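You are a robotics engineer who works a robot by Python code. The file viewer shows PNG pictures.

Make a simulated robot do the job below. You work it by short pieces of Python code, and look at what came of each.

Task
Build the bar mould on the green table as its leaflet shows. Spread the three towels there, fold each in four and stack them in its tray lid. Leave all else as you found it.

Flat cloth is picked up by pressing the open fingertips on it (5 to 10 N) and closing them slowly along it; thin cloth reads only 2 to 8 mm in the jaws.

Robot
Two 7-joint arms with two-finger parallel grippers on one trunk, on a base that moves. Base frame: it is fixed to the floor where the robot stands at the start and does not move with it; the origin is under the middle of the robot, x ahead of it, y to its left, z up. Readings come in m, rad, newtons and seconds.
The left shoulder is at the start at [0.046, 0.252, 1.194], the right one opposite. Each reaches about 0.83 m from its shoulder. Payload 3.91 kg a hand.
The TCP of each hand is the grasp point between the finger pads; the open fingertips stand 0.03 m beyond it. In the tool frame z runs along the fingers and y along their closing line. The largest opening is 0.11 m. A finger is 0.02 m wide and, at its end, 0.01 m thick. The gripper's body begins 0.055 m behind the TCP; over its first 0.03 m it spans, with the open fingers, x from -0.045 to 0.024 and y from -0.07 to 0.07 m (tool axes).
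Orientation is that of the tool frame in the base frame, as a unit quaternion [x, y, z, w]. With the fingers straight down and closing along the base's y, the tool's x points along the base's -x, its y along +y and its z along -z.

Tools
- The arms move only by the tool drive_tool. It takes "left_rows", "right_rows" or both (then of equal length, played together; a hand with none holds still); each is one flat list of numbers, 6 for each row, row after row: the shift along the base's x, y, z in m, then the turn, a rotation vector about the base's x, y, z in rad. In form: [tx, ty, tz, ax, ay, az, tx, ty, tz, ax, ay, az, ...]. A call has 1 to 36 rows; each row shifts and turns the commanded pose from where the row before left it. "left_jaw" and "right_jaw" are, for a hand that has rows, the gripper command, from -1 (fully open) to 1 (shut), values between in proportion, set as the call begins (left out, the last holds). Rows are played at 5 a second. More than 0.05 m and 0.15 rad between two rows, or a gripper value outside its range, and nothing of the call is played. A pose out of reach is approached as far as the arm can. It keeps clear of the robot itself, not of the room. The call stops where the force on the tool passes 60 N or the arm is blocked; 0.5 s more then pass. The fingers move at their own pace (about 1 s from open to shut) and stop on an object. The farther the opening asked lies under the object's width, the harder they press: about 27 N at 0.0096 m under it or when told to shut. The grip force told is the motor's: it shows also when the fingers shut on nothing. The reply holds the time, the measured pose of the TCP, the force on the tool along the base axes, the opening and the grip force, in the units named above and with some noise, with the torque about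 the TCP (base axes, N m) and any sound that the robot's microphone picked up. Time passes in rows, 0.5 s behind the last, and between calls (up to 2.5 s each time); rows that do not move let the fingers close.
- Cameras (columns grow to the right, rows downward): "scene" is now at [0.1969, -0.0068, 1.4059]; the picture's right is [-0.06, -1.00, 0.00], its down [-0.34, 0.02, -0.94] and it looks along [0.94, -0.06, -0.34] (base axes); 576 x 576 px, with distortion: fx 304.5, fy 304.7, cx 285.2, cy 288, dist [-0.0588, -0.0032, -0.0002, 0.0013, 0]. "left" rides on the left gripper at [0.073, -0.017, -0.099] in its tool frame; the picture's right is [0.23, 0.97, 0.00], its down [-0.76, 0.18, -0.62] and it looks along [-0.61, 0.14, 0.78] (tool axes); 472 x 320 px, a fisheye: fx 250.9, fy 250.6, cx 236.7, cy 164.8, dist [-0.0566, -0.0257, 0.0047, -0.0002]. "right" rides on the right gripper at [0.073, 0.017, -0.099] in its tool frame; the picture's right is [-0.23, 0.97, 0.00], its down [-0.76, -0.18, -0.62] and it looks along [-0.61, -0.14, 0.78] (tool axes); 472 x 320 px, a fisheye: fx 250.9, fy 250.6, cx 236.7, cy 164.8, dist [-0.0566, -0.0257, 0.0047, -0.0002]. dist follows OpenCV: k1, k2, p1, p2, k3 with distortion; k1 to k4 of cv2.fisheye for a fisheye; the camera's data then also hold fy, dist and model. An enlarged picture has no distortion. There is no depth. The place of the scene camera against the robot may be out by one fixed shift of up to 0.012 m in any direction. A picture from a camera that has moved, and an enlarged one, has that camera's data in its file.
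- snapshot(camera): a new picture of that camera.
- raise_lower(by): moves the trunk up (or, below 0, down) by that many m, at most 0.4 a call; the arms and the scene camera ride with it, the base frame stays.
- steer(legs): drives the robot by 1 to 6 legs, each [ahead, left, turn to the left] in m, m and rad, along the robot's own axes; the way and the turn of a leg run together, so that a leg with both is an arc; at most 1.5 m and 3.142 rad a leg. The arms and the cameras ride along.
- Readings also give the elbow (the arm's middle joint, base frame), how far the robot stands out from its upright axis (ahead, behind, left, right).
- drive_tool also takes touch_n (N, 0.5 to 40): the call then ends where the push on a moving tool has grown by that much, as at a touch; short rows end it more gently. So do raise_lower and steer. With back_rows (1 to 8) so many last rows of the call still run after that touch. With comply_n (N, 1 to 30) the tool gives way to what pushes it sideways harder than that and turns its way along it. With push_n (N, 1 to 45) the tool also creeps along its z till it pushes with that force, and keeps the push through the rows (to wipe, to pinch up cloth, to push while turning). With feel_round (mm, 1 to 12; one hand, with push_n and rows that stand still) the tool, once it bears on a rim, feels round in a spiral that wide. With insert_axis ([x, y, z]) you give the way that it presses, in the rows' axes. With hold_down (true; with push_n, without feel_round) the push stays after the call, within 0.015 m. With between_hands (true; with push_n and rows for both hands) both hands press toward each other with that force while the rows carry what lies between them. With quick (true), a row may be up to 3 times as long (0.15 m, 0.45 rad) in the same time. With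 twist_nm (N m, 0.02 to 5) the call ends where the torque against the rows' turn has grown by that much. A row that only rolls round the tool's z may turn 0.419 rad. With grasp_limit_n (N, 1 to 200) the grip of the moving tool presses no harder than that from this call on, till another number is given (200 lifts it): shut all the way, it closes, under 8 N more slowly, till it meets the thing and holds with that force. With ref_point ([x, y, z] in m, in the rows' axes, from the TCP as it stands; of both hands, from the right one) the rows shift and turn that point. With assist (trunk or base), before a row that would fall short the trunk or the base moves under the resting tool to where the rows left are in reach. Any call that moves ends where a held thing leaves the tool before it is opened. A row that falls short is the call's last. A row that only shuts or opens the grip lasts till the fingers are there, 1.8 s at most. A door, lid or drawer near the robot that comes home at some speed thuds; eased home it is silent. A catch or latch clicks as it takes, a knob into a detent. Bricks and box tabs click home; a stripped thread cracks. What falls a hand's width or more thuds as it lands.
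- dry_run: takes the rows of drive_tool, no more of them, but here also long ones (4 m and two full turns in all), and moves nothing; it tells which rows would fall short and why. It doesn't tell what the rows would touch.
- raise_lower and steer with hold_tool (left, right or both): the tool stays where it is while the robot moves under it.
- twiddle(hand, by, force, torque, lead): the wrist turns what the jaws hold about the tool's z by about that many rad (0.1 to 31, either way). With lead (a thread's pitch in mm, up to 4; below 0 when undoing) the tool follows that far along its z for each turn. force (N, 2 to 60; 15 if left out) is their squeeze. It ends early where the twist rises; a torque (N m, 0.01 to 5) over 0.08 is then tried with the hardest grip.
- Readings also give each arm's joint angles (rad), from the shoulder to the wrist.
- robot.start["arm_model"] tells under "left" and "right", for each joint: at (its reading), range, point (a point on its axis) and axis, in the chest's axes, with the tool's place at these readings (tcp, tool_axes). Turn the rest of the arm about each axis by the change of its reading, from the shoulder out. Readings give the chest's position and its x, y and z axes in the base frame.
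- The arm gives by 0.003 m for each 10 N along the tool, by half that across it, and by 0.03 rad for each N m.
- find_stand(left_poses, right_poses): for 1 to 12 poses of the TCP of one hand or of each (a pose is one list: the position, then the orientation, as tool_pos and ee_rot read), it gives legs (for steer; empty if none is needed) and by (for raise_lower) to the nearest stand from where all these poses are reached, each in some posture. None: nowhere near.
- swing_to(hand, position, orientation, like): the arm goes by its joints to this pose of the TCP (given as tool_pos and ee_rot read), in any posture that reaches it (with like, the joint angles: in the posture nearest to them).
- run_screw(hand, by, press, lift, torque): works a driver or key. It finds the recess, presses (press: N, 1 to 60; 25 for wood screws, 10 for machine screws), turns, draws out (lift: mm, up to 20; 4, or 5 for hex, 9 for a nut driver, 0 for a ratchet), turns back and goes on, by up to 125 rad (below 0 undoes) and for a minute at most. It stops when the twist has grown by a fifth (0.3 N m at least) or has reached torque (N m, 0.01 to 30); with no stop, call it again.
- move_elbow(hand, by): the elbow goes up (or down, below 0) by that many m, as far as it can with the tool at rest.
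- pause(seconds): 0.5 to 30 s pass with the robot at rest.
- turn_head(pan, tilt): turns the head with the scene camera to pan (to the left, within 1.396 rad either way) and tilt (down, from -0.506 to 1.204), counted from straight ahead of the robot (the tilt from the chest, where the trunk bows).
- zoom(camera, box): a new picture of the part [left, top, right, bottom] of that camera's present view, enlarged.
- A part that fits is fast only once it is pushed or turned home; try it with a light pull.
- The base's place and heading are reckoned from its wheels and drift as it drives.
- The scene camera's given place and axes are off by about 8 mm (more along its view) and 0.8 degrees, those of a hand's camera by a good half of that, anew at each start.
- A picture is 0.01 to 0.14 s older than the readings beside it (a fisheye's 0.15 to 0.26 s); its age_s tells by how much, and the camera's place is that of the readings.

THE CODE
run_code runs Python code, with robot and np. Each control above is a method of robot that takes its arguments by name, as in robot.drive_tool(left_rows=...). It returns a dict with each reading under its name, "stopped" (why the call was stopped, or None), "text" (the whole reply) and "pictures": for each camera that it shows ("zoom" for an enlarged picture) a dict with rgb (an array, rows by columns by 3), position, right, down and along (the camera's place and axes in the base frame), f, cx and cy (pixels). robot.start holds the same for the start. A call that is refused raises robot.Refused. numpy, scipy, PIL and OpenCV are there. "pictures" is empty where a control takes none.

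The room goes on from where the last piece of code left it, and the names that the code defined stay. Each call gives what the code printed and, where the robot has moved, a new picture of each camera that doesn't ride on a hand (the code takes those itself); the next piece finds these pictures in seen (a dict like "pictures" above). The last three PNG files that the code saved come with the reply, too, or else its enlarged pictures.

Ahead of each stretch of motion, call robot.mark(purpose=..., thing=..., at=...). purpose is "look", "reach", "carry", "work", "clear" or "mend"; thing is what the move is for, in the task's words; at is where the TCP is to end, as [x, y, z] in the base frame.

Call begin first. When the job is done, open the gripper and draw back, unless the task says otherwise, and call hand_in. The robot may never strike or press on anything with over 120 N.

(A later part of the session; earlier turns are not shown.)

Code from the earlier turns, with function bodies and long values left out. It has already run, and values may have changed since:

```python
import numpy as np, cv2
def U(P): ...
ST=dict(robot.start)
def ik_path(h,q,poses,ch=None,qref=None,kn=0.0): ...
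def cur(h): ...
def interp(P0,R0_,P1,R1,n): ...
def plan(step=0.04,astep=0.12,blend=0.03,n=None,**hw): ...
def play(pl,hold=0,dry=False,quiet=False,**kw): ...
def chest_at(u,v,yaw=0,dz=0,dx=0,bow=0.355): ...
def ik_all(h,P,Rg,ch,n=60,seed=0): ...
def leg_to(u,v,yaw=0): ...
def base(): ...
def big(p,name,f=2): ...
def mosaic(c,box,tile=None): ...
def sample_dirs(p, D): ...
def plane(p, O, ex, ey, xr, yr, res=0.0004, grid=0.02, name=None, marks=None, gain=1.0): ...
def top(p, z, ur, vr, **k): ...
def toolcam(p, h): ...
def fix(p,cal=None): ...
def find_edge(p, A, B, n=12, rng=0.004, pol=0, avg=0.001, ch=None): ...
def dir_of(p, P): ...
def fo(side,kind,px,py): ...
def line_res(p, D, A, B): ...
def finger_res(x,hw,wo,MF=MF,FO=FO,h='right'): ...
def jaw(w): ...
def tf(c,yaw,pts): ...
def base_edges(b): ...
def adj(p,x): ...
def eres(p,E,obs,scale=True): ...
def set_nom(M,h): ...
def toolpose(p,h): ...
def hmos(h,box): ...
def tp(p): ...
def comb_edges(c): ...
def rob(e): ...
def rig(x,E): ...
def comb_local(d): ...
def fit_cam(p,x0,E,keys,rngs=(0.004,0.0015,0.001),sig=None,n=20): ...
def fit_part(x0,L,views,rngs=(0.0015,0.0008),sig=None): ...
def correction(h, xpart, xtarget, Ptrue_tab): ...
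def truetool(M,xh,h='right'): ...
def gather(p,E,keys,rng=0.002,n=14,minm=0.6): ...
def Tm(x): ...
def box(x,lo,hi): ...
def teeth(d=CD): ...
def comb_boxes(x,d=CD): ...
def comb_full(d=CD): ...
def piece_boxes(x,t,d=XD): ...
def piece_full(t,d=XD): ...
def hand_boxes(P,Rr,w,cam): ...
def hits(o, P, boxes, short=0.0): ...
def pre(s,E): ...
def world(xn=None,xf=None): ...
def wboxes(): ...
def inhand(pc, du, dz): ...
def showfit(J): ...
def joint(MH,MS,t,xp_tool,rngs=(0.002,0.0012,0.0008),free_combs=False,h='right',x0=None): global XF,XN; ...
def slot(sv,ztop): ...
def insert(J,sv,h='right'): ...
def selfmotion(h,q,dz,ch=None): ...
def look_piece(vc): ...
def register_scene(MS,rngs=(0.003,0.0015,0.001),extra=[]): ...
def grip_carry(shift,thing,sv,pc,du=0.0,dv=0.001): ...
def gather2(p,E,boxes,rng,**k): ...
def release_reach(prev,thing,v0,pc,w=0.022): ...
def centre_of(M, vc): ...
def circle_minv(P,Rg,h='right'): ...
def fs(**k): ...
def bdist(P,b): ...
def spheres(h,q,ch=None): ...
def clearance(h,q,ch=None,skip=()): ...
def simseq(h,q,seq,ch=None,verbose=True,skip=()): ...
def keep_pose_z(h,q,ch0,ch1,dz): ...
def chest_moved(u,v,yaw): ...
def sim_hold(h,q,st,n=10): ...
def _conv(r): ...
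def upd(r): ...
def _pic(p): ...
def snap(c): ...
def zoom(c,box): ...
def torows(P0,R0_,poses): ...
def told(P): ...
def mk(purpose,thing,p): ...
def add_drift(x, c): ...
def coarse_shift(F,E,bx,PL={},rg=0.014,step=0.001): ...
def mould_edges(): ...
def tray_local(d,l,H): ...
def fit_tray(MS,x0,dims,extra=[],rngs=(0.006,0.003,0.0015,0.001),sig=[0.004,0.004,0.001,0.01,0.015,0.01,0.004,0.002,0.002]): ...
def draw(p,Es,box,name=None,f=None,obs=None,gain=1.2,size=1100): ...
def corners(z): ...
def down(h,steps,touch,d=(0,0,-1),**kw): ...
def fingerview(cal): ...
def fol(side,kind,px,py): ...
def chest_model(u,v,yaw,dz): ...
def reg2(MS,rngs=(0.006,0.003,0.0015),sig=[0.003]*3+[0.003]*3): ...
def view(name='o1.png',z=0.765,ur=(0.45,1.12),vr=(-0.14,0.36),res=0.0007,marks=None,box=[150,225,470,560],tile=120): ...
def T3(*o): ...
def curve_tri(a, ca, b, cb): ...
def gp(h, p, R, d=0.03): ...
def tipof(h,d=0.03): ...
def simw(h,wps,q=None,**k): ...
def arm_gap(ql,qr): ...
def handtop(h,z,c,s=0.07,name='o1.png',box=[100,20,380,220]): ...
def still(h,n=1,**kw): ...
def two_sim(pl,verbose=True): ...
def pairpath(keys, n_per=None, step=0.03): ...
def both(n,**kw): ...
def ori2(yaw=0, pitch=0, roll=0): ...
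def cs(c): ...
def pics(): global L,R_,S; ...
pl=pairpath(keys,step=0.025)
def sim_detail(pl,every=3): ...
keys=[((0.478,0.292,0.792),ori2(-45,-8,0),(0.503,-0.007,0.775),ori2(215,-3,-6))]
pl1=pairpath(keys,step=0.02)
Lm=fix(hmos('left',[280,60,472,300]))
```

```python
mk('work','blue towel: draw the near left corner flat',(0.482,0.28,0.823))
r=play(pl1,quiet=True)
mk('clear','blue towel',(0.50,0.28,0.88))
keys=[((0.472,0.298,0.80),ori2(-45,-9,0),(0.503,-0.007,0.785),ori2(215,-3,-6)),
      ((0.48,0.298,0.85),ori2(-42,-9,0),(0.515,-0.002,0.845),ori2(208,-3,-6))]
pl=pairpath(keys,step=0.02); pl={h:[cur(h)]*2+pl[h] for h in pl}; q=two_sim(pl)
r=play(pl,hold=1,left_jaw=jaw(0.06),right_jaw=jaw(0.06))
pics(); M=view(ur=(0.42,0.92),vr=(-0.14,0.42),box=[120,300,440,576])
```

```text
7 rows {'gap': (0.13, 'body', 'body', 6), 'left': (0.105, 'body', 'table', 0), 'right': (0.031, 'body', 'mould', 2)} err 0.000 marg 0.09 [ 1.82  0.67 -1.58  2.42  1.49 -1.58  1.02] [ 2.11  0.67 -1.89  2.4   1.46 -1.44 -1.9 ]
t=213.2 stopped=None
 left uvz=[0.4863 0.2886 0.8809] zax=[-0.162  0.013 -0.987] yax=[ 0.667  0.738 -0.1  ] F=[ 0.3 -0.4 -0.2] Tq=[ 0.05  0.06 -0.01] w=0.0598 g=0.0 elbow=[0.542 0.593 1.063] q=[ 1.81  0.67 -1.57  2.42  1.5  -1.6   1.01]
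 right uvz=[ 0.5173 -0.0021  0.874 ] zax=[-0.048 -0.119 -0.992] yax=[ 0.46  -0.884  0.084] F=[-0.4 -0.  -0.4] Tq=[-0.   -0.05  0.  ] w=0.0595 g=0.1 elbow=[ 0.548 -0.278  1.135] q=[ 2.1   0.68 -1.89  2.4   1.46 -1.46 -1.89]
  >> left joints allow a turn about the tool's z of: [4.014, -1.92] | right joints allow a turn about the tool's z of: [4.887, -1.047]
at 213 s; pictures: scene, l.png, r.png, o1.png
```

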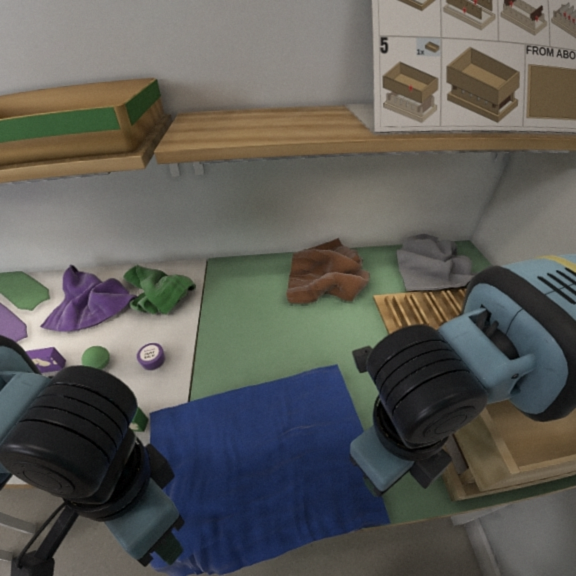

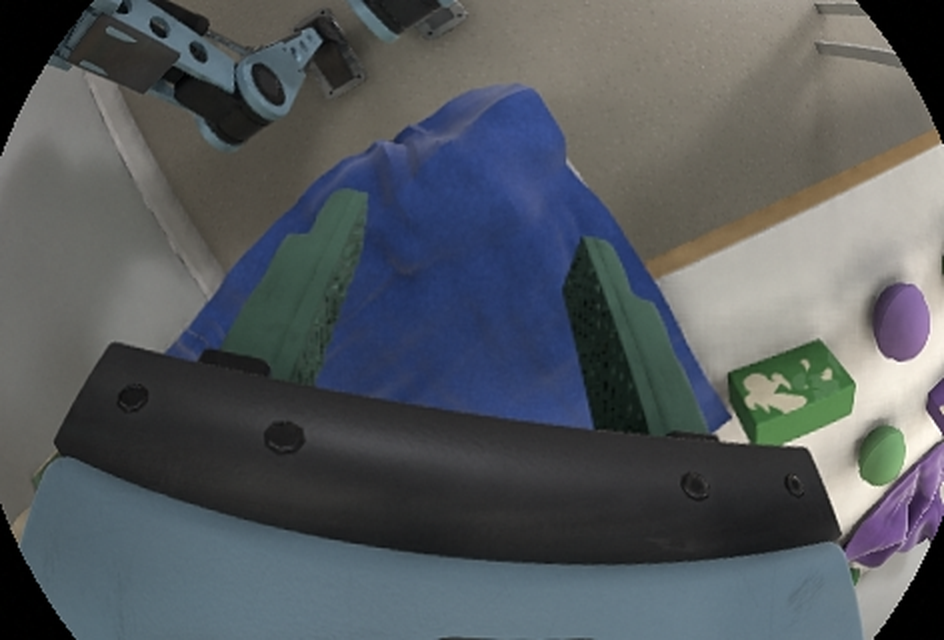

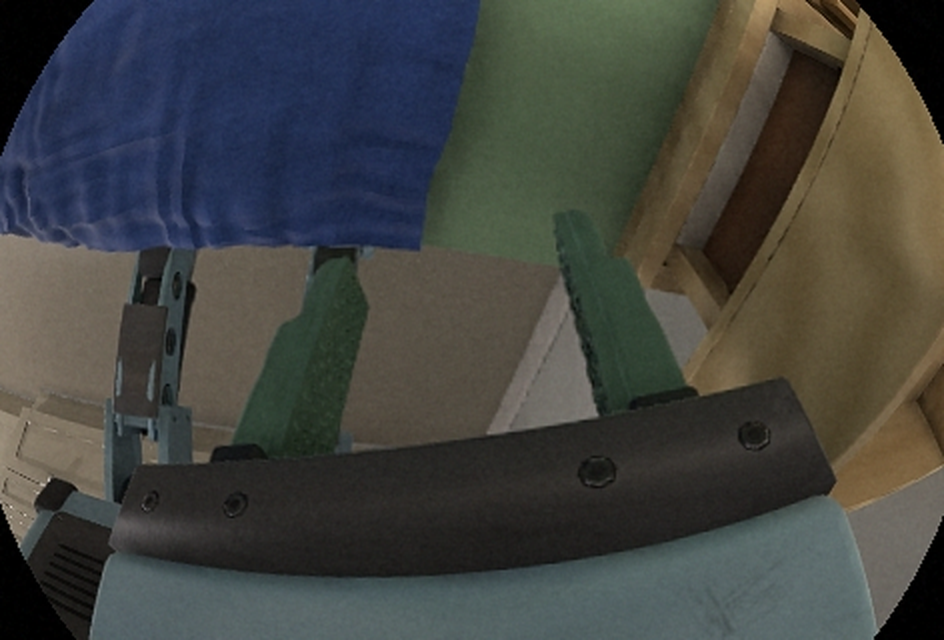

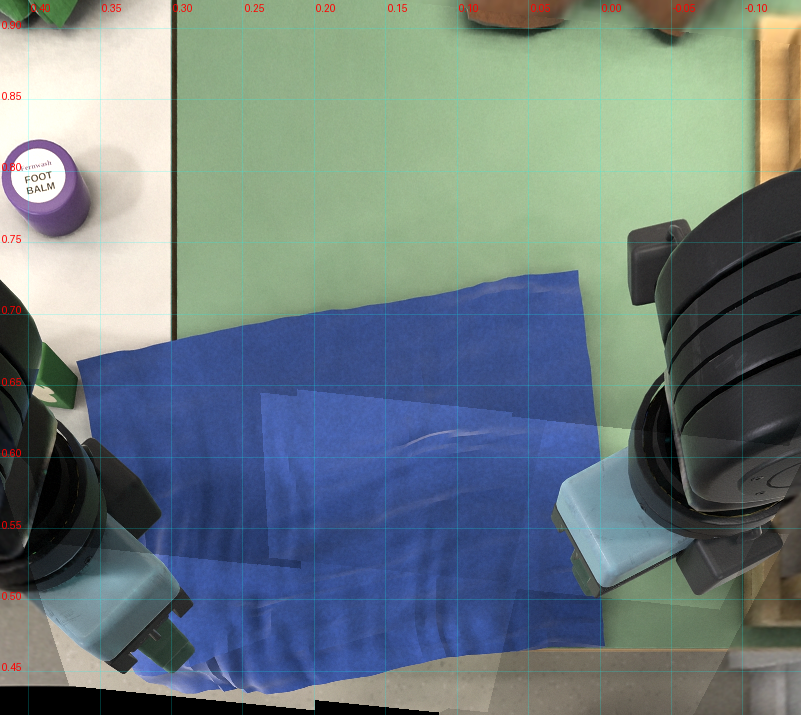

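```python
keys=[((0.57,0.285,0.855),ori2(-60,-3,0),(0.61,0.025,0.85),ori2(160,0,-3)),
      ((0.657,0.267,0.815),ori2(-80,0,0),(0.699,0.04,0.815),ori2(102,0,0)),
      ((0.659,0.2665,0.771),ori2(-80,0,0),(0.701,0.040,0.768),ori2(100,0,0))]
pl=pairpath(keys,step=0.035); q=two_sim(pl); sim_detail(pl,4)
mk('reach','blue towel, far edge',(0.662,0.255,0.80))
r=play(pl,left_jaw=jaw(0.04),right_jaw=jaw(0.04))
r=both(7,push_n=6)
print(tipof('left'),tipof('right')); pics()
```

```text
18 rows {'gap': (0.058, 'body', 'body', 16), 'left': (0.09, 'body', 'table', 17), 'right': (0.038, 'fore', 'mould', 17)} err 0.000 marg 0.11 [ 1.78  0.49 -1.66  1.81  1.29 -1.42 -0.05] [ 1.91  0.5  -1.81  1.68  1.41 -1.28 -0.52]
0  | l el [0.54 0.59 1.06] q [ 1.8  0.7 -1.6  2.4  1.5 -1.6  1. ] (0.266, 'elbow', 'shelf') | r el [ 0.55 -0.28  1.14] q [ 2.1  0.7 -1.9  2.4  1.5 -1.5 -1.8] (0.041, 'body', 'mould')
4  | l el [0.55 0.59 1.07] q [ 1.9  0.6 -1.6  2.3  1.5 -1.6  0.7] (0.256, 'fore', 'shelf') | r el [ 0.55 -0.27  1.13] q [ 2.1  0.6 -1.8  2.2  1.5 -1.4 -1.5] (0.055, 'body', 'mould')
8  | l el [0.56 0.57 1.08] q [ 1.9  0.6 -1.6  2.1  1.4 -1.6  0.4] (0.225, 'wrist', 'shelf') | r el [ 0.56 -0.26  1.13] q [ 2.1  0.6 -1.8  2.   1.5 -1.4 -1.2] (0.072, 'body', 'mould')
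12  | l el [0.56 0.56 1.07] q [ 1.9  0.6 -1.6  2.   1.4 -1.5  0.2] (0.193, 'wrist', 'shelf') | r el [ 0.57 -0.24  1.11] q [ 2.   0.6 -1.8  1.9  1.5 -1.4 -0.8] (0.054, 'cam', 'mould')
16  | l el [0.57 0.54 1.05] q [ 1.8  0.5 -1.6  1.8  1.3 -1.4 -0. ] (0.178, 'wrist', 'shelf') | r el [ 0.57 -0.23  1.09] q [ 1.9  0.5 -1.8  1.7  1.4 -1.3 -0.5] (0.043, 'cam', 'mould')
17  | l el [0.57 0.54 1.05] q [ 1.8  0.5 -1.7  1.8  1.3 -1.4 -0.1] (0.183, 'wrist', 'shelf') | r el [ 0.57 -0.23  1.08] q [ 1.9  0.5 -1.8  1.7  1.4 -1.3 -0.5] (0.038, 'fore', 'mould')
t=217.5 stopped=None
 left uvz=[0.6618 0.2546 0.803 ] zax=[-0.003 -0.001 -1.   ] yax=[ 0.985  0.175 -0.003] F=[-0.1 -0.3  0.5] Tq=[ 0.04 -0.02  0.  ] w=0.0400 g=0.1 elbow=[0.565 0.543 1.045] q=[ 1.78  0.5  -1.65  1.81  1.29 -1.43 -0.06]
 right uvz=[0.7009 0.0394 0.798 ] zax=[-0.003  0.002 -1.   ] yax=[-0.985 -0.175  0.003] F=[-0.3  0.2  0.1] Tq=[-0.03 -0.03  0.  ] w=0.0397 g=0.0 elbow=[ 0.573 -0.226  1.081] q=[ 1.91  0.5  -1.82  1.68  1.42 -1.28 -0.53]
  >> left joints allow a turn about the tool's z of: [2.967, -3.142] | right joints allow a turn about the tool's z of: [3.491, -2.443]
t=219.0 stopped=None
 left uvz=[0.6616 0.2552 0.7974] zax=[ 0.  0. -1.] yax=[0.985 0.175 0.   ] F=[-0.3  1.2  6.2] Tq=[-0.04 -0.07 -0.01] w=0.0400 g=0.2 elbow=[0.564 0.543 1.042] q=[ 1.76  0.49 -1.65  1.8   1.28 -1.42 -0.06]
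 right uvz=[0.701  0.0399 0.7946] zax=[-0.002  0.001 -1.   ] yax=[-0.985 -0.175  0.002] F=[-0.7 -1.2  6.2] Tq=[-0.06  0.05  0.02] w=0.0397 g=0.2 elbow=[ 0.573 -0.225  1.079] q=[ 1.9   0.49 -1.82  1.67  1.41 -1.27 -0.53]
  >> left_mean force: [-0.03, 0.57, 3.42] | right_mean force: [-0.75, -0.42, 4.26] | left joints allow a turn about the tool's z of: [2.967, -3.316] | right joints allow a turn about the tool's z of: [4.014, -2.443]
[0.6586 0.2672 0.7654] [0.7009 0.04   0.7646]
at 219 s; pictures: scene, l.png, r.png
```

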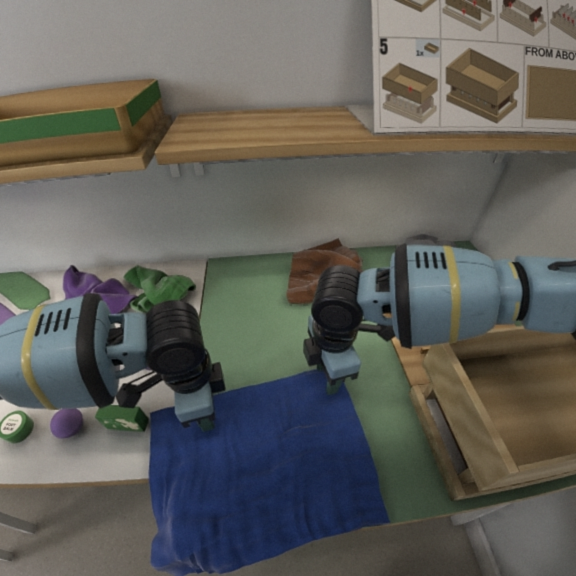

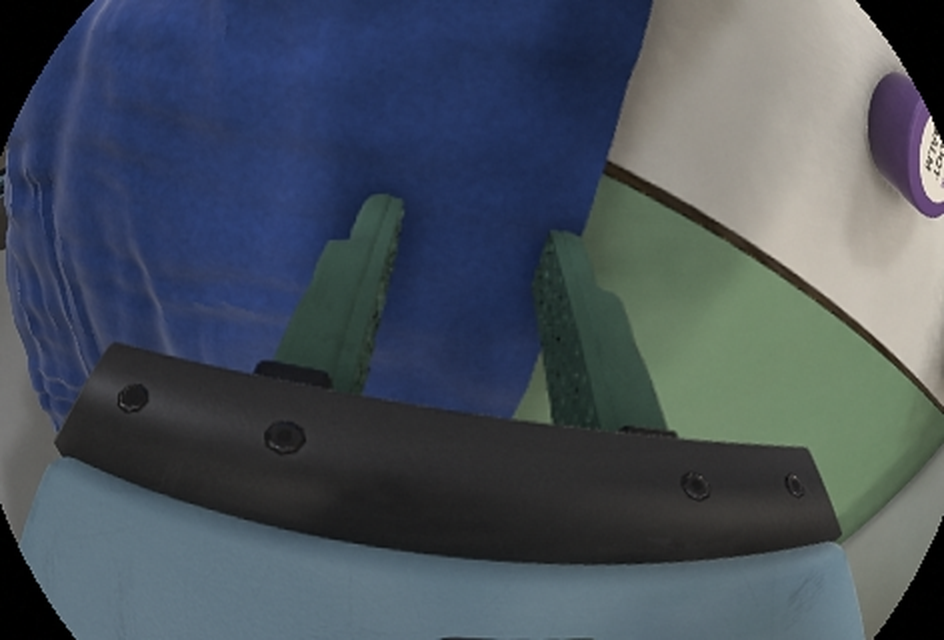

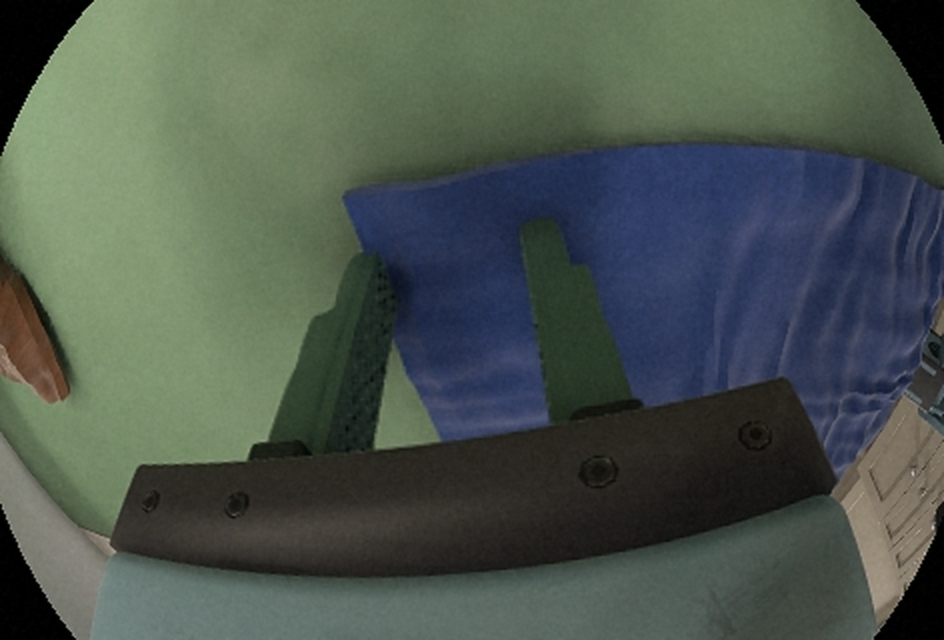

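```python
mk('work','blue towel: draw it square and flat',(0.808,0.195,0.80))
r=both(5,left_jaw=1,right_jaw=1,push_n=6)
pics()
if min(ST['left_gripper_width'],ST['right_gripper_width'])>0.002:
    keys=[((0.667,0.254,0.772),ori2(-80,0,0),(0.708,0.028,0.772),ori2(100,0,0)),
          ((0.72,0.215,0.772),ori2(-84,4,0),(0.745,-0.014,0.772),ori2(96,3,0)),
          ((0.805,0.206,0.770),ori2(-90,10,0),(0.805,-0.024,0.770),ori2(90,8,0))]
    pl=pairpath(keys,step=0.018); q=two_sim(pl); sim_detail(pl,4)
```

```text
t=221.6 stopped=None
 left uvz=[0.6621 0.2546 0.7972] zax=[ 0.003 -0.002 -1.   ] yax=[0.985 0.172 0.003] F=[-0.1 -0.7  6. ] Tq=[-0.04 -0.01  0.  ] w=0.0042 g=26.8 elbow=[0.563 0.542 1.041] q=[ 1.76  0.49 -1.65  1.8   1.27 -1.42 -0.06]
 right uvz=[0.7005 0.0401 0.7947] zax=[ 0.004  0.007 -1.   ] yax=[-0.985 -0.175 -0.005] F=[-0.6  0.3  5.8] Tq=[ 0.07 -0.02 -0.01] w=0.0042 g=27.2 elbow=[ 0.572 -0.227  1.079] q=[ 1.9   0.5  -1.82  1.68  1.4  -1.27 -0.52]
  >> left_mean force: [-0.23, -0.46, 6.02] | right_mean force: [-0.4, 0.72, 5.81] | left joints allow a turn about the tool's z of: [2.967, -3.316] | right joints allow a turn about the tool's z of: [4.014, -2.443]
11 rows {'gap': (0.057, 'body', 'body', 1), 'left': (0.08, 'body', 'table', 9), 'right': (0.03, 'fore', 'mould', 4)} err 0.000 marg 0.58 [ 1.81  0.17 -1.64  1.19  1.24 -1.3  -0.49] [ 1.91  0.52 -1.79  1.4   1.38 -1.18 -0.63]
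0  | l el [0.57 0.53 1.04] q [ 1.8  0.5 -1.6  1.8  1.3 -1.4 -0.1] (0.18, 'wrist', 'shelf') | r el [ 0.57 -0.23  1.08] q [ 1.9  0.5 -1.8  1.7  1.4 -1.3 -0.5] (0.036, 'fore', 'mould')
4  | l el [0.58 0.48 1.05] q [ 1.8  0.3 -1.6  1.5  1.3 -1.4 -0.2] (0.145, 'wrist', 'shelf') | r el [ 0.56 -0.25  1.09] q [ 1.9  0.6 -1.8  1.6  1.4 -1.2 -0.6] (0.03, 'fore', 'mould')
8  | l el [0.59 0.45 1.05] q [ 1.8  0.2 -1.6  1.3  1.2 -1.3 -0.4] (0.106, 'wrist', 'shelf') | r el [ 0.57 -0.24  1.08] q [ 1.9  0.5 -1.8  1.5  1.4 -1.2 -0.6] (0.031, 'fore', 'mould')
10  | l el [0.59 0.44 1.05] q [ 1.8  0.2 -1.6  1.2  1.2 -1.3 -0.5] (0.095, 'wrist', 'shelf') | r el [ 0.57 -0.23  1.08] q [ 1.9  0.5 -1.8  1.4  1.4 -1.2 -0.6] (0.032, 'fore', 'mould')
at 222 s; pictures: scene, l.png, r.png
```

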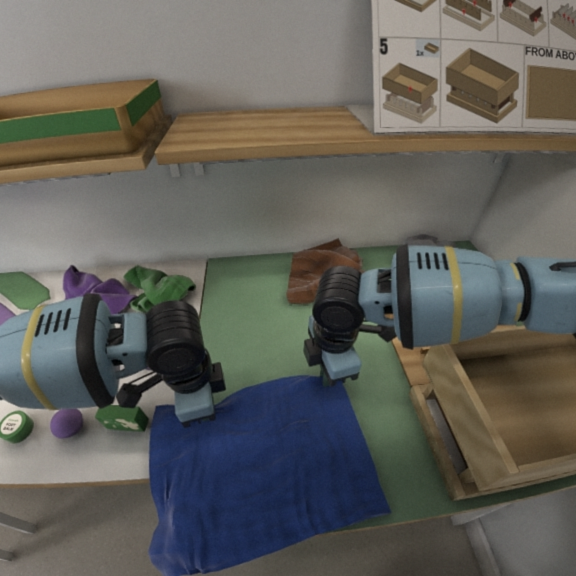

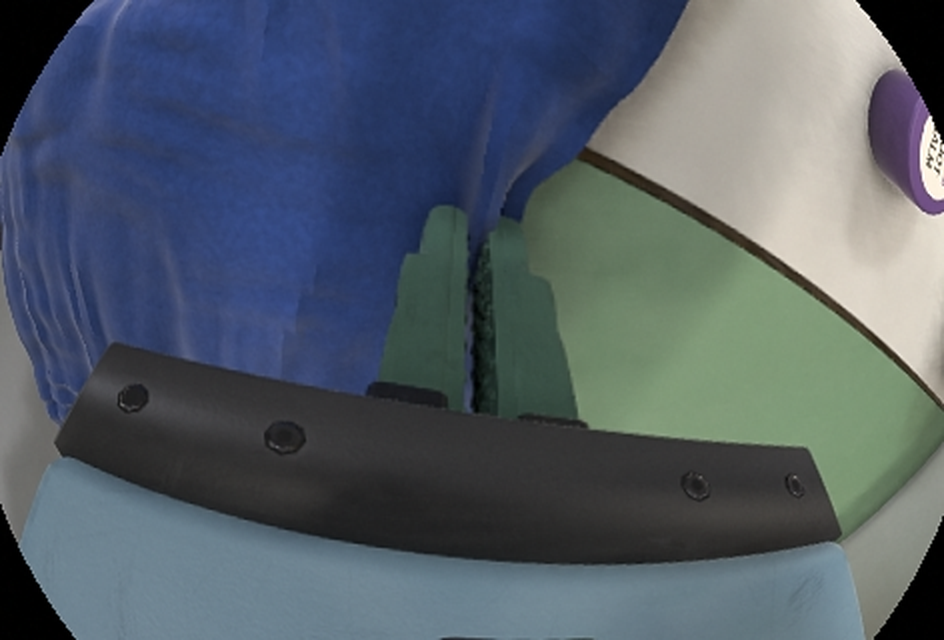

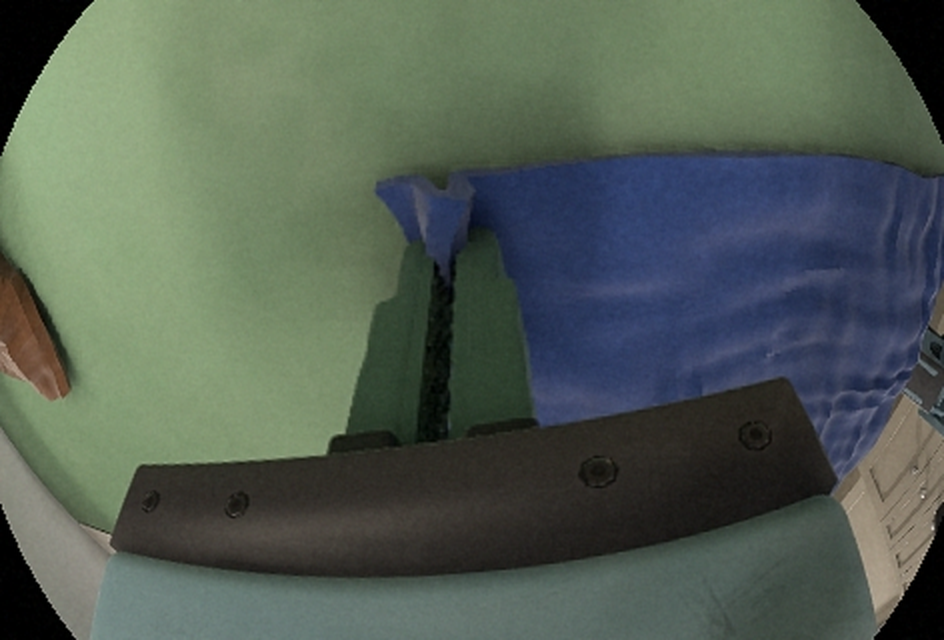

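```python
r=play(pl,hold=1)
pics(); M=view(ur=(0.42,0.92),vr=(-0.14,0.42),box=[120,300,440,576])
```

```text
t=224.4 stopped=None
 left uvz=[0.8024 0.1939 0.7996] zax=[ 0.168  0.008 -0.986] yax=[0.986 0.003 0.169] F=[-0.7  0.3  1.7] Tq=[-0.03  0.05  0.04] w=0.0038 g=27.0 elbow=[0.594 0.438 1.049] q=[ 1.81  0.17 -1.64  1.19  1.24 -1.31 -0.49]
 right uvz=[ 0.801  -0.0239  0.797 ] zax=[ 0.137 -0.002 -0.991] yax=[-0.991  0.003 -0.137] F=[-0.5 -0.2  1.8] Tq=[-0.01  0.03  0.06] w=0.0042 g=27.1 elbow=[ 0.57  -0.234  1.079] q=[ 1.9   0.52 -1.78  1.4   1.38 -1.19 -0.63]
  >> left joints allow a turn about the tool's z of: [2.443, -4.189] | right joints allow a turn about the tool's z of: [3.665, -2.269]
at 224 s; pictures: scene, l.png, r.png, o1.png
```

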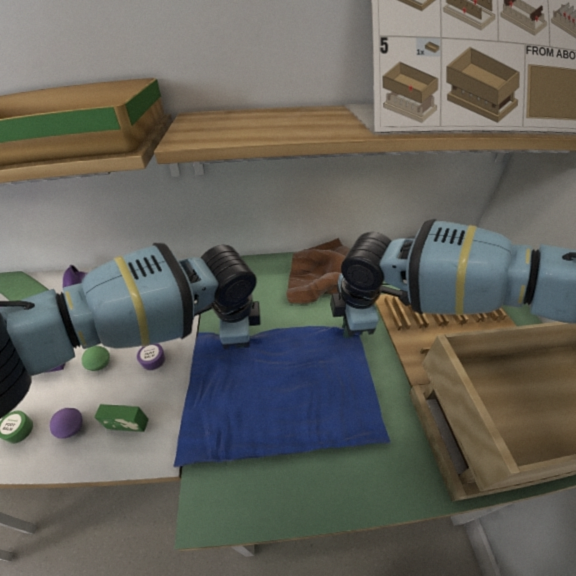

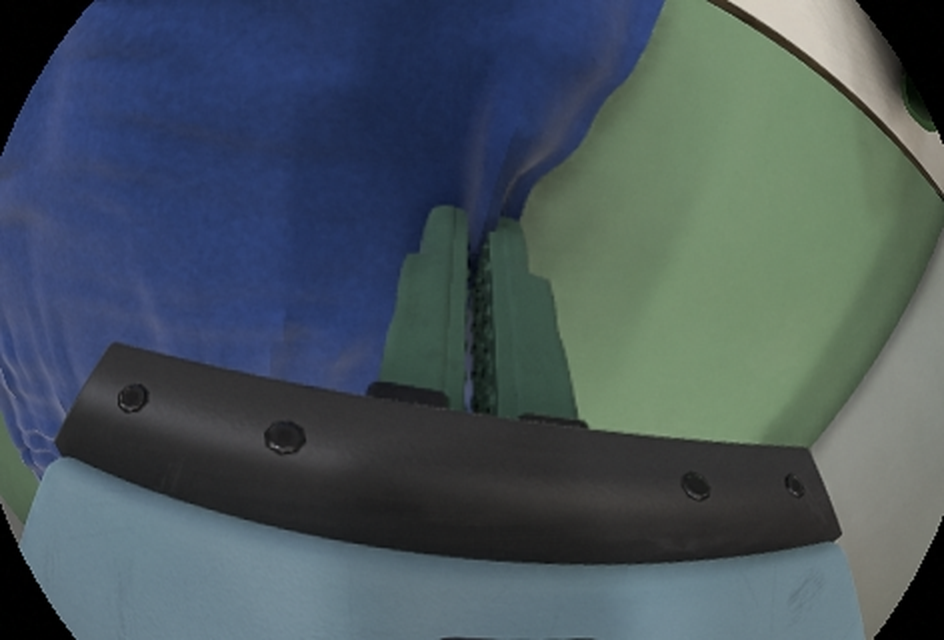

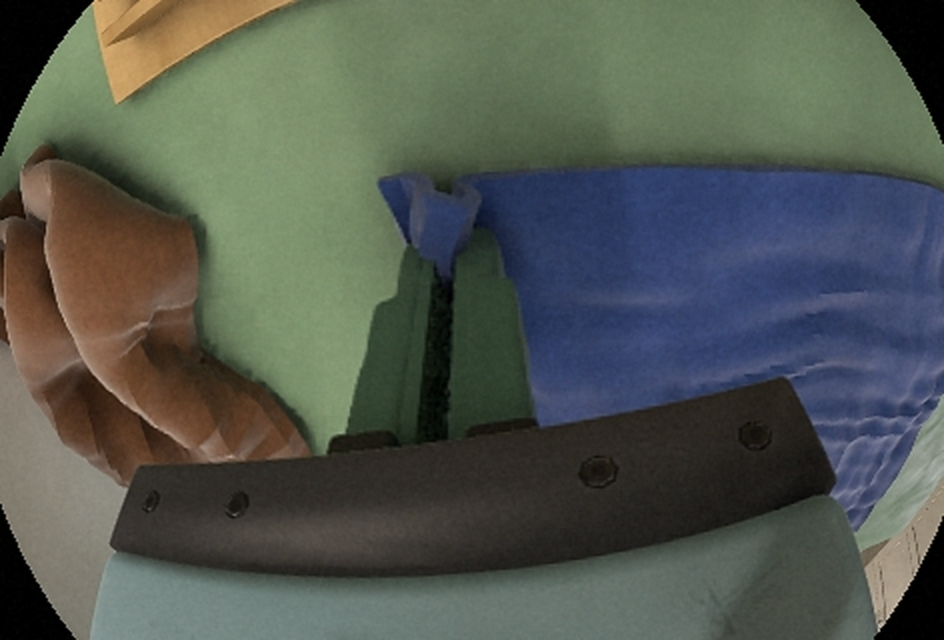

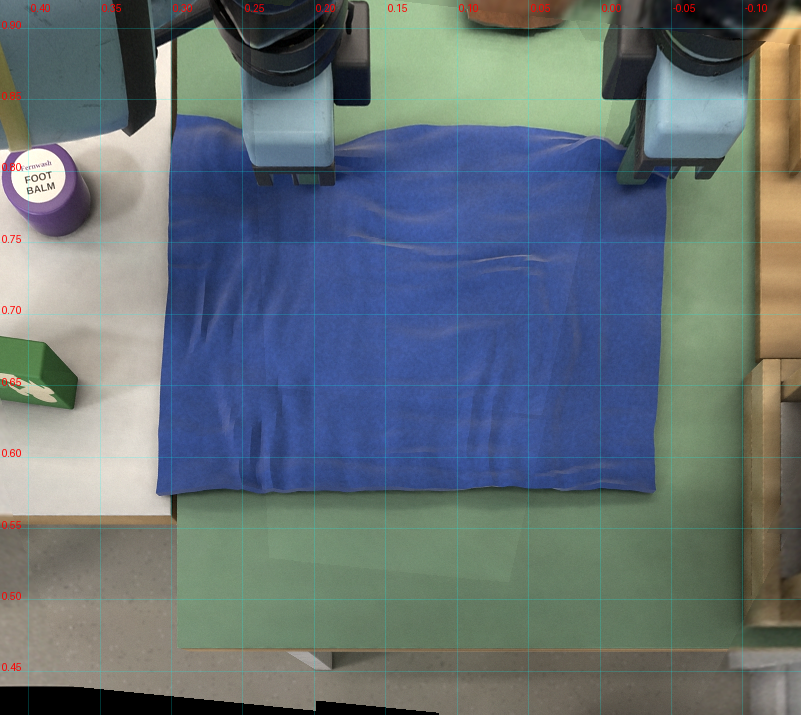

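```python
keys=[((0.803,0.207,0.80),ori2(-90,9,0),(0.803,-0.023,0.80),ori2(90,8,0)),
      ((0.77,0.22,0.825),ori2(-90,7,0),(0.77,-0.012,0.825),ori2(90,6,-4)),
      ((0.63,0.268,0.825),ori2(-90,0,0),(0.63,0.004,0.825),ori2(90,0,-10)),
      ((0.602,0.272,0.805),ori2(-90,0,0),(0.602,0.004,0.805),ori2(90,0,-10))]
pl=pairpath(keys,step=0.035); pl={h:[cur(h)]*2+pl[h] for h in pl}; q=two_sim(pl); sim_detail(pl,2)
```

```text
11 rows {'gap': (0.053, 'body', 'body', 4), 'left': (0.078, 'body', 'table', 0), 'right': (0.03, 'fore', 'mould', 0)} err 0.000 marg 0.43 [ 1.81  0.56 -1.64  2.06  1.3  -1.49 -0.06] [ 2.    0.58 -1.86  2.09  1.36 -1.49 -0.03]
0  | l el [0.59 0.44 1.05] q [ 1.8  0.2 -1.6  1.2  1.2 -1.3 -0.5] (0.096, 'wrist', 'shelf') | r el [ 0.57 -0.23  1.08] q [ 1.9  0.5 -1.8  1.4  1.4 -1.2 -0.6] (0.03, 'fore', 'mould')
2  | l el [0.59 0.44 1.06] q [ 1.8  0.2 -1.6  1.2  1.3 -1.3 -0.5] (0.083, 'wrist', 'shelf') | r el [ 0.57 -0.24  1.09] q [ 1.9  0.5 -1.8  1.4  1.4 -1.2 -0.6] (0.044, 'fore', 'mould')
4  | l el [0.59 0.48 1.08] q [ 1.9  0.3 -1.6  1.5  1.3 -1.4 -0.4] (0.092, 'wrist', 'shelf') | r el [ 0.57 -0.24  1.11] q [ 2.   0.6 -1.8  1.6  1.4 -1.4 -0.5] (0.051, 'cam', 'mould')
6  | l el [0.58 0.52 1.07] q [ 1.9  0.4 -1.6  1.7  1.3 -1.5 -0.3] (0.141, 'wrist', 'shelf') | r el [ 0.56 -0.25  1.12] q [ 2.   0.6 -1.8  1.8  1.4 -1.4 -0.3] (0.032, 'cam', 'mould')
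8  | l el [0.57 0.55 1.07] q [ 1.9  0.5 -1.6  2.   1.4 -1.5 -0.1] (0.19, 'wrist', 'shelf') | r el [ 0.56 -0.25  1.12] q [ 2.   0.6 -1.8  2.   1.4 -1.5 -0.1] (0.043, 'cam', 'mould')
10  | l el [0.56 0.56 1.06] q [ 1.8  0.6 -1.6  2.1  1.3 -1.5 -0.1] (0.226, 'wrist', 'shelf') | r el [ 0.56 -0.25  1.1 ] q [ 2.   0.6 -1.9  2.1  1.4 -1.5 -0. ] (0.034, 'cam', 'mould')
at 224 s; pictures: none, as the robot has not moved
```

```python
mk('reach','blue towel, near edge',(0.604,0.26,0.80))
r=play(pl,hold=2,left_jaw=jaw(0.04),right_jaw=jaw(0.04))
M=view(ur=(0.5,0.92),vr=(-0.14,0.38),box=[150,300,420,500])
handtop('left',0.765,(0.61,0.272),s=0.07,name='o2.png'); handtop('right',0.765,(0.61,0.0),s=0.07,name='o3.png')
```

```text
t=227.6 stopped=None
 left uvz=[0.6047 0.2598 0.8362] zax=[ 0.006 -0.002 -1.   ] yax=[1.    0.006 0.006] F=[0.4 0.2 0. ] Tq=[-0.03  0.04  0.  ] w=0.0400 g=0.0 elbow=[0.559 0.564 1.059] q=[ 1.82  0.56 -1.65  2.06  1.3  -1.49 -0.05]
 right uvz=[0.6023 0.0079 0.834 ] zax=[-0.003 -0.173 -0.985] yax=[-1.    -0.005  0.004] F=[-0.  -0.2  0. ] Tq=[ 0.03 -0.    0.  ] w=0.0403 g=0.0 elbow=[ 0.563 -0.253  1.107] q=[ 2.    0.58 -1.87  2.09  1.36 -1.48 -0.04]
  >> left_mean force: [0.31, 0.0, -0.24] | right_mean force: [-0.21, 0.02, -0.15] | left joints allow a turn about the tool's z of: [2.967, -3.316] | right joints allow a turn about the tool's z of: [3.142, -2.967]
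at 228 s; pictures: scene, o1.png, o2.png, o3.png
```

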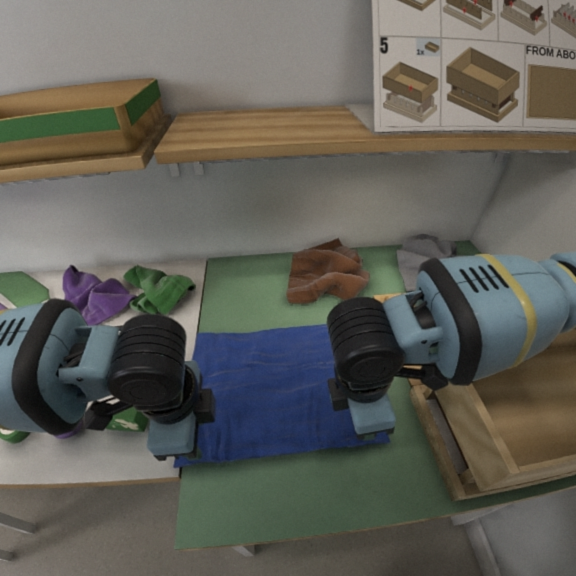

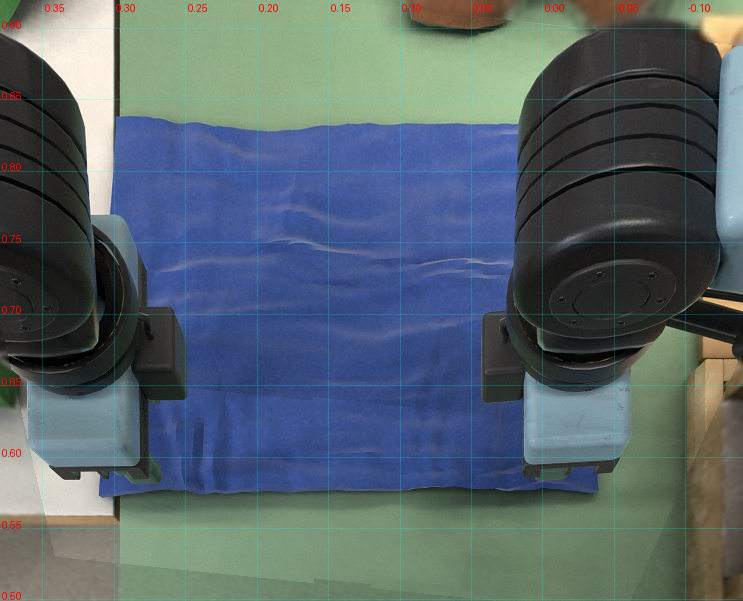

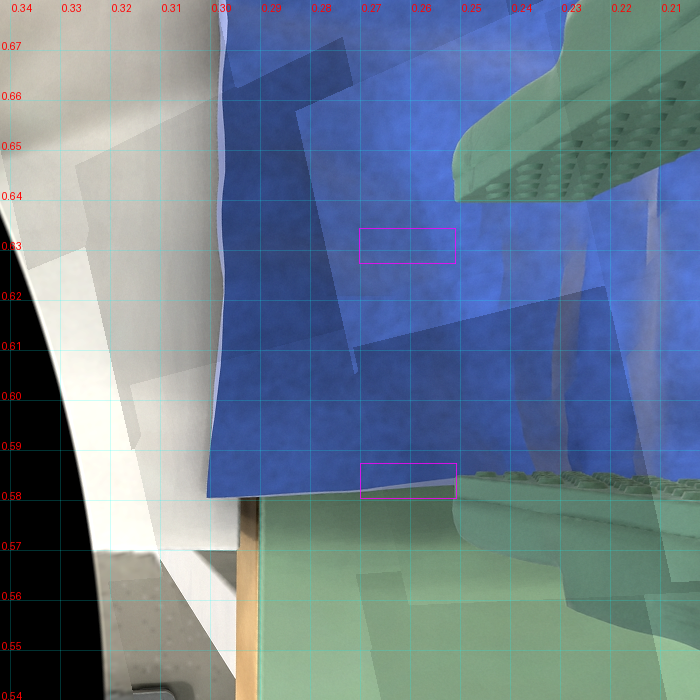

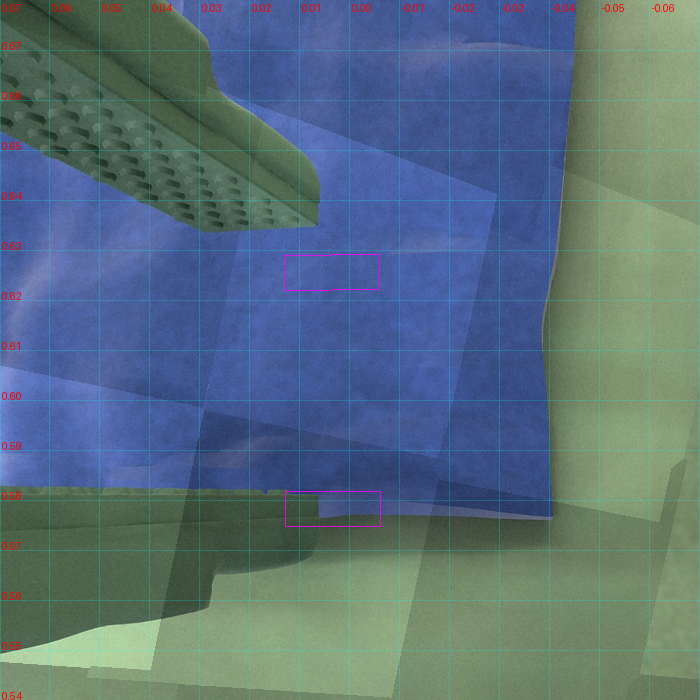

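```python
keys=[((0.6025,0.272,0.770),ori2(-90,0,0),(0.6025,0.004,0.770),ori2(90,0,-10))]
pl=pairpath(keys,step=0.025); r=play(pl,quiet=True)
r=both(6,push_n=6)
print(tipof('left'),tipof('right'))
if min(ST['left_force'][2] if 'left_force' in ST else 5,5)>0: print([k for k in ST if 'force' in k])
```

```text
t=230.1 stopped=None
 left uvz=[0.6059 0.2603 0.7971] zax=[-0.003 -0.    -1.   ] yax=[ 1.    -0.004 -0.003] F=[-0.5  1.5  5.6] Tq=[-0.02 -0.08  0.01] w=0.0400 g=0.1 elbow=[0.554 0.561 1.038] q=[ 1.75  0.55 -1.69  2.    1.22 -1.44 -0.08]
 right uvz=[0.6022 0.0094 0.795 ] zax=[ 0.001 -0.174 -0.985] yax=[-1.     0.003 -0.002] F=[0.8 1.  5.5] Tq=[ 0.03 -0.   -0.02] w=0.0403 g=0.2 elbow=[ 0.564 -0.246  1.083] q=[ 1.92  0.56 -1.91  2.04  1.28 -1.44 -0.03]
  >> left_mean force: [0.11, 0.78, 3.45] | right_mean force: [0.13, -0.01, 3.55] | left joints allow a turn about the tool's z of: [2.967, -3.316] | right joints allow a turn about the tool's z of: [3.142, -2.967]
[0.6028 0.2723 0.7651] [0.6022 0.0042 0.7655]
['left_force', 'left_grip_force', 'right_force', 'right_grip_force', 'left_mean force', 'right_mean force']
at 230 s; pictures: scene
```

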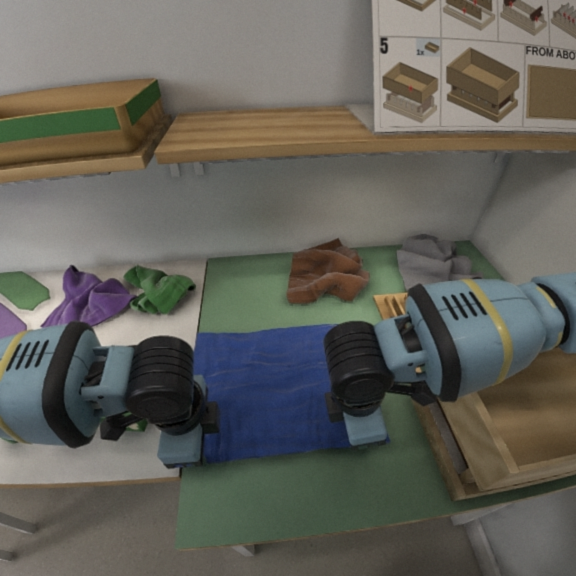

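```python
mk('work','blue towel: first fold',(0.76,0.25,0.825))
r=both(5,left_jaw=1,right_jaw=1,push_n=6)
pics(); M=view(ur=(0.5,0.92),vr=(-0.14,0.38),box=[150,300,420,500])
```

```text
t=232.5 stopped=None
 left uvz=[0.6056 0.2602 0.797 ] zax=[-0.002 -0.009 -1.   ] yax=[ 1.    -0.008 -0.001] F=[-0.1 -0.6  6.8] Tq=[-0.05  0.04  0.  ] w=0.0042 g=27.1 elbow=[0.553 0.561 1.037] q=[ 1.75  0.56 -1.68  2.01  1.22 -1.43 -0.09]
 right uvz=[0.602  0.0092 0.795 ] zax=[ 0.002 -0.175 -0.985] yax=[-1.     0.006 -0.003] F=[0.2 0.9 5.5] Tq=[ 0.05  0.01 -0.02] w=0.0042 g=27.0 elbow=[ 0.563 -0.247  1.083] q=[ 1.92  0.56 -1.91  2.04  1.28 -1.44 -0.03]
  >> left_mean force: [-0.15, -0.44, 6.35] | right_mean force: [0.2, 0.98, 5.57] | left joints allow a turn about the tool's z of: [2.967, -3.316] | right joints allow a turn about the tool's z of: [3.142, -2.967]
at 233 s; pictures: scene, l.png, r.png, o1.png
```

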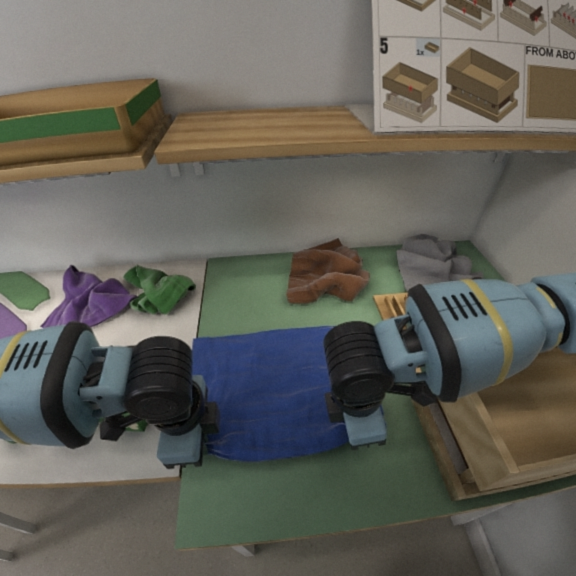

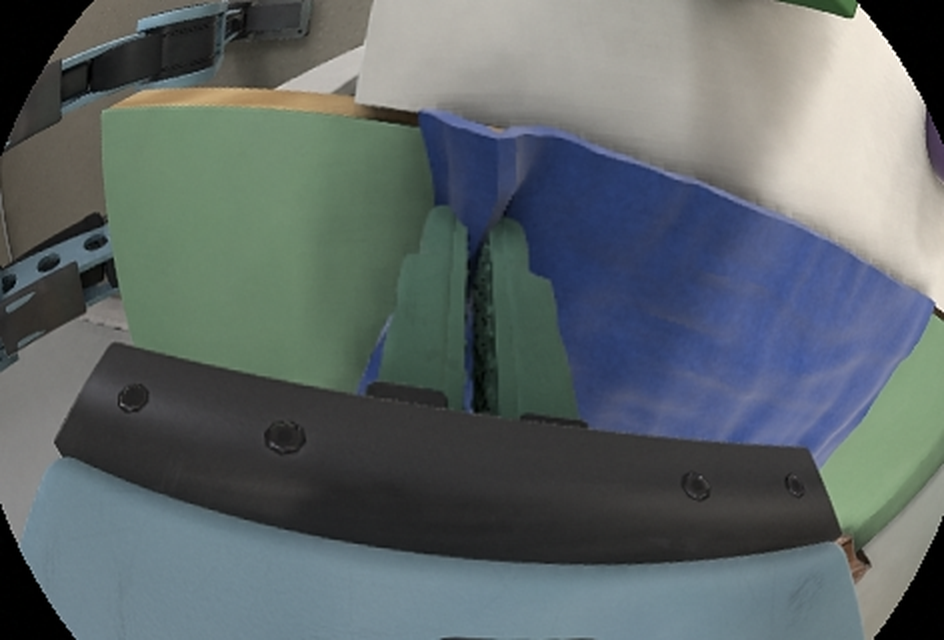

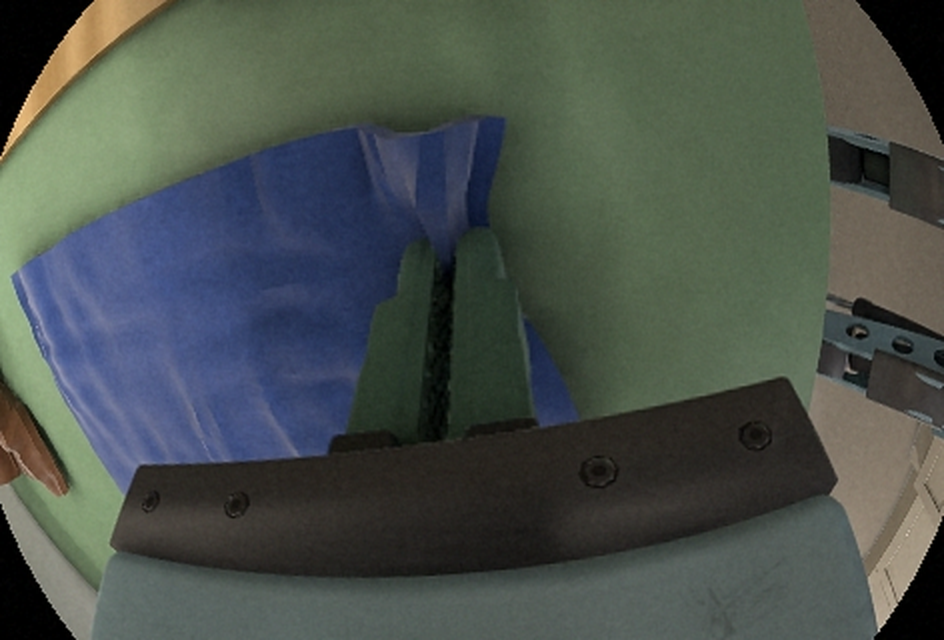

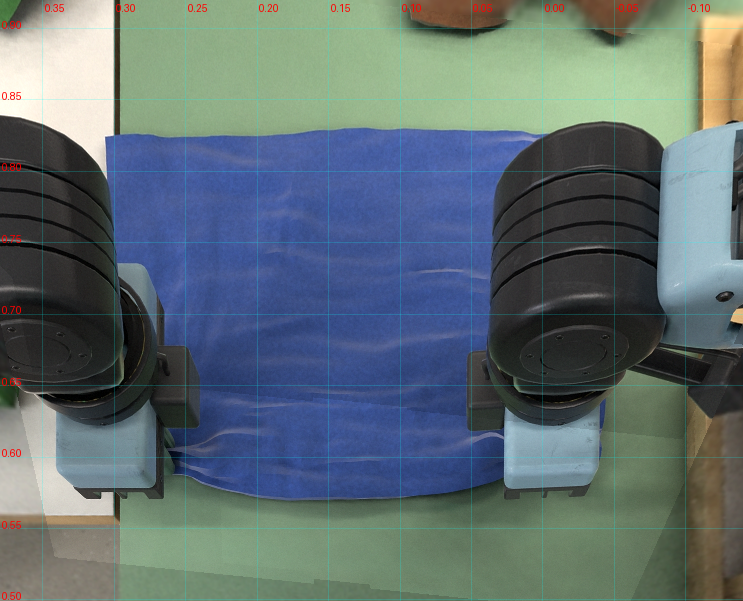

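```python
def arc2(pts,vl,vr,Rl,Rr):
    return [((u,vl(f),z),Rl(f),(u,vr(f),z),Rr(f)) for u,z,f in pts]
pts=[(0.606,0.785,0.05),(0.625,0.815,0.2),(0.66,0.84,0.4),(0.70,0.845,0.6),(0.74,0.828,0.8),(0.762,0.80,1.0)]
keys=arc2(pts,lambda f:0.272-0.005*f,lambda f:0.004-0.007*f,lambda f:ori2(-90,-10*f,0),lambda f:ori2(90,-10*f,-10))
pl=pairpath(keys,step=0.018); q=two_sim(pl); sim_detail(pl,4)
r=play(pl,hold=2)
pics(); M=view(ur=(0.5,0.92),vr=(-0.14,0.38),box=[150,300,420,500])
```

```text
14 rows {'gap': (0.075, 'body', 'body', 0), 'left': (0.05, 'wrist', 'shelf', 13), 'right': (0.027, 'cam', 'mould', 0)} err 0.000 marg 0.44 [ 1.84  0.28 -1.57  1.17  1.55 -1.55 -0.68] [ 1.96  0.34 -1.79  1.23  1.6  -1.55 -0.67]
0  | l el [0.55 0.56 1.04] q [ 1.8  0.6 -1.7  2.   1.2 -1.4 -0.1] (0.231, 'wrist', 'shelf') | r el [ 0.56 -0.25  1.09] q [ 1.9  0.6 -1.9  2.   1.3 -1.5 -0. ] (0.027, 'cam', 'mould')
4  | l el [0.57 0.55 1.07] q [ 1.9  0.5 -1.6  1.9  1.4 -1.5 -0.2] (0.169, 'wrist', 'shelf') | r el [ 0.57 -0.25  1.12] q [ 2.   0.6 -1.8  1.9  1.5 -1.5 -0.2] (0.046, 'cam', 'mould')
8  | l el [0.58 0.52 1.08] q [ 1.9  0.4 -1.6  1.6  1.5 -1.6 -0.4] (0.093, 'wrist', 'shelf') | r el [ 0.58 -0.22  1.12] q [ 2.   0.5 -1.8  1.6  1.6 -1.6 -0.4] (0.064, 'cam', 'mould')
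12  | l el [0.59 0.48 1.07] q [ 1.9  0.3 -1.6  1.2  1.5 -1.6 -0.7] (0.051, 'wrist', 'shelf') | r el [ 0.59 -0.18  1.1 ] q [ 2.   0.4 -1.8  1.3  1.6 -1.6 -0.6] (0.056, 'wrist', 'shelf')
13  | l el [0.59 0.47 1.06] q [ 1.8  0.3 -1.6  1.2  1.5 -1.6 -0.7] (0.05, 'wrist', 'shelf') | r el [ 0.59 -0.18  1.09] q [ 2.   0.3 -1.8  1.2  1.6 -1.6 -0.7] (0.056, 'wrist', 'shelf')
t=236.1 stopped=None
 left uvz=[0.7699 0.2552 0.829 ] zax=[-0.178  0.007 -0.984] yax=[ 0.984  0.002 -0.178] F=[ 0.3 -0.1  0. ] Tq=[ 0.02 -0.05  0.  ] w=0.0042 g=26.9 elbow=[0.591 0.473 1.059] q=[ 1.83  0.28 -1.56  1.17  1.53 -1.57 -0.68]
 right uvz=[0.7677 0.0021 0.8261] zax=[-0.175 -0.176 -0.969] yax=[-0.985  0.026  0.173] F=[0.  0.3 0.2] Tq=[-0.02 -0.09  0.  ] w=0.0042 g=27.3 elbow=[ 0.592 -0.178  1.089] q=[ 1.95  0.34 -1.78  1.23  1.58 -1.56 -0.67]
  >> left_mean force: [0.14, -0.26, -0.01] | right_mean force: [-0.11, 0.04, -0.01] | left joints allow a turn about the tool's z of: [2.269, -3.665] | right joints allow a turn about the tool's z of: [3.665, -2.269]
at 236 s; pictures: scene, l.png, r.png, o1.png
```

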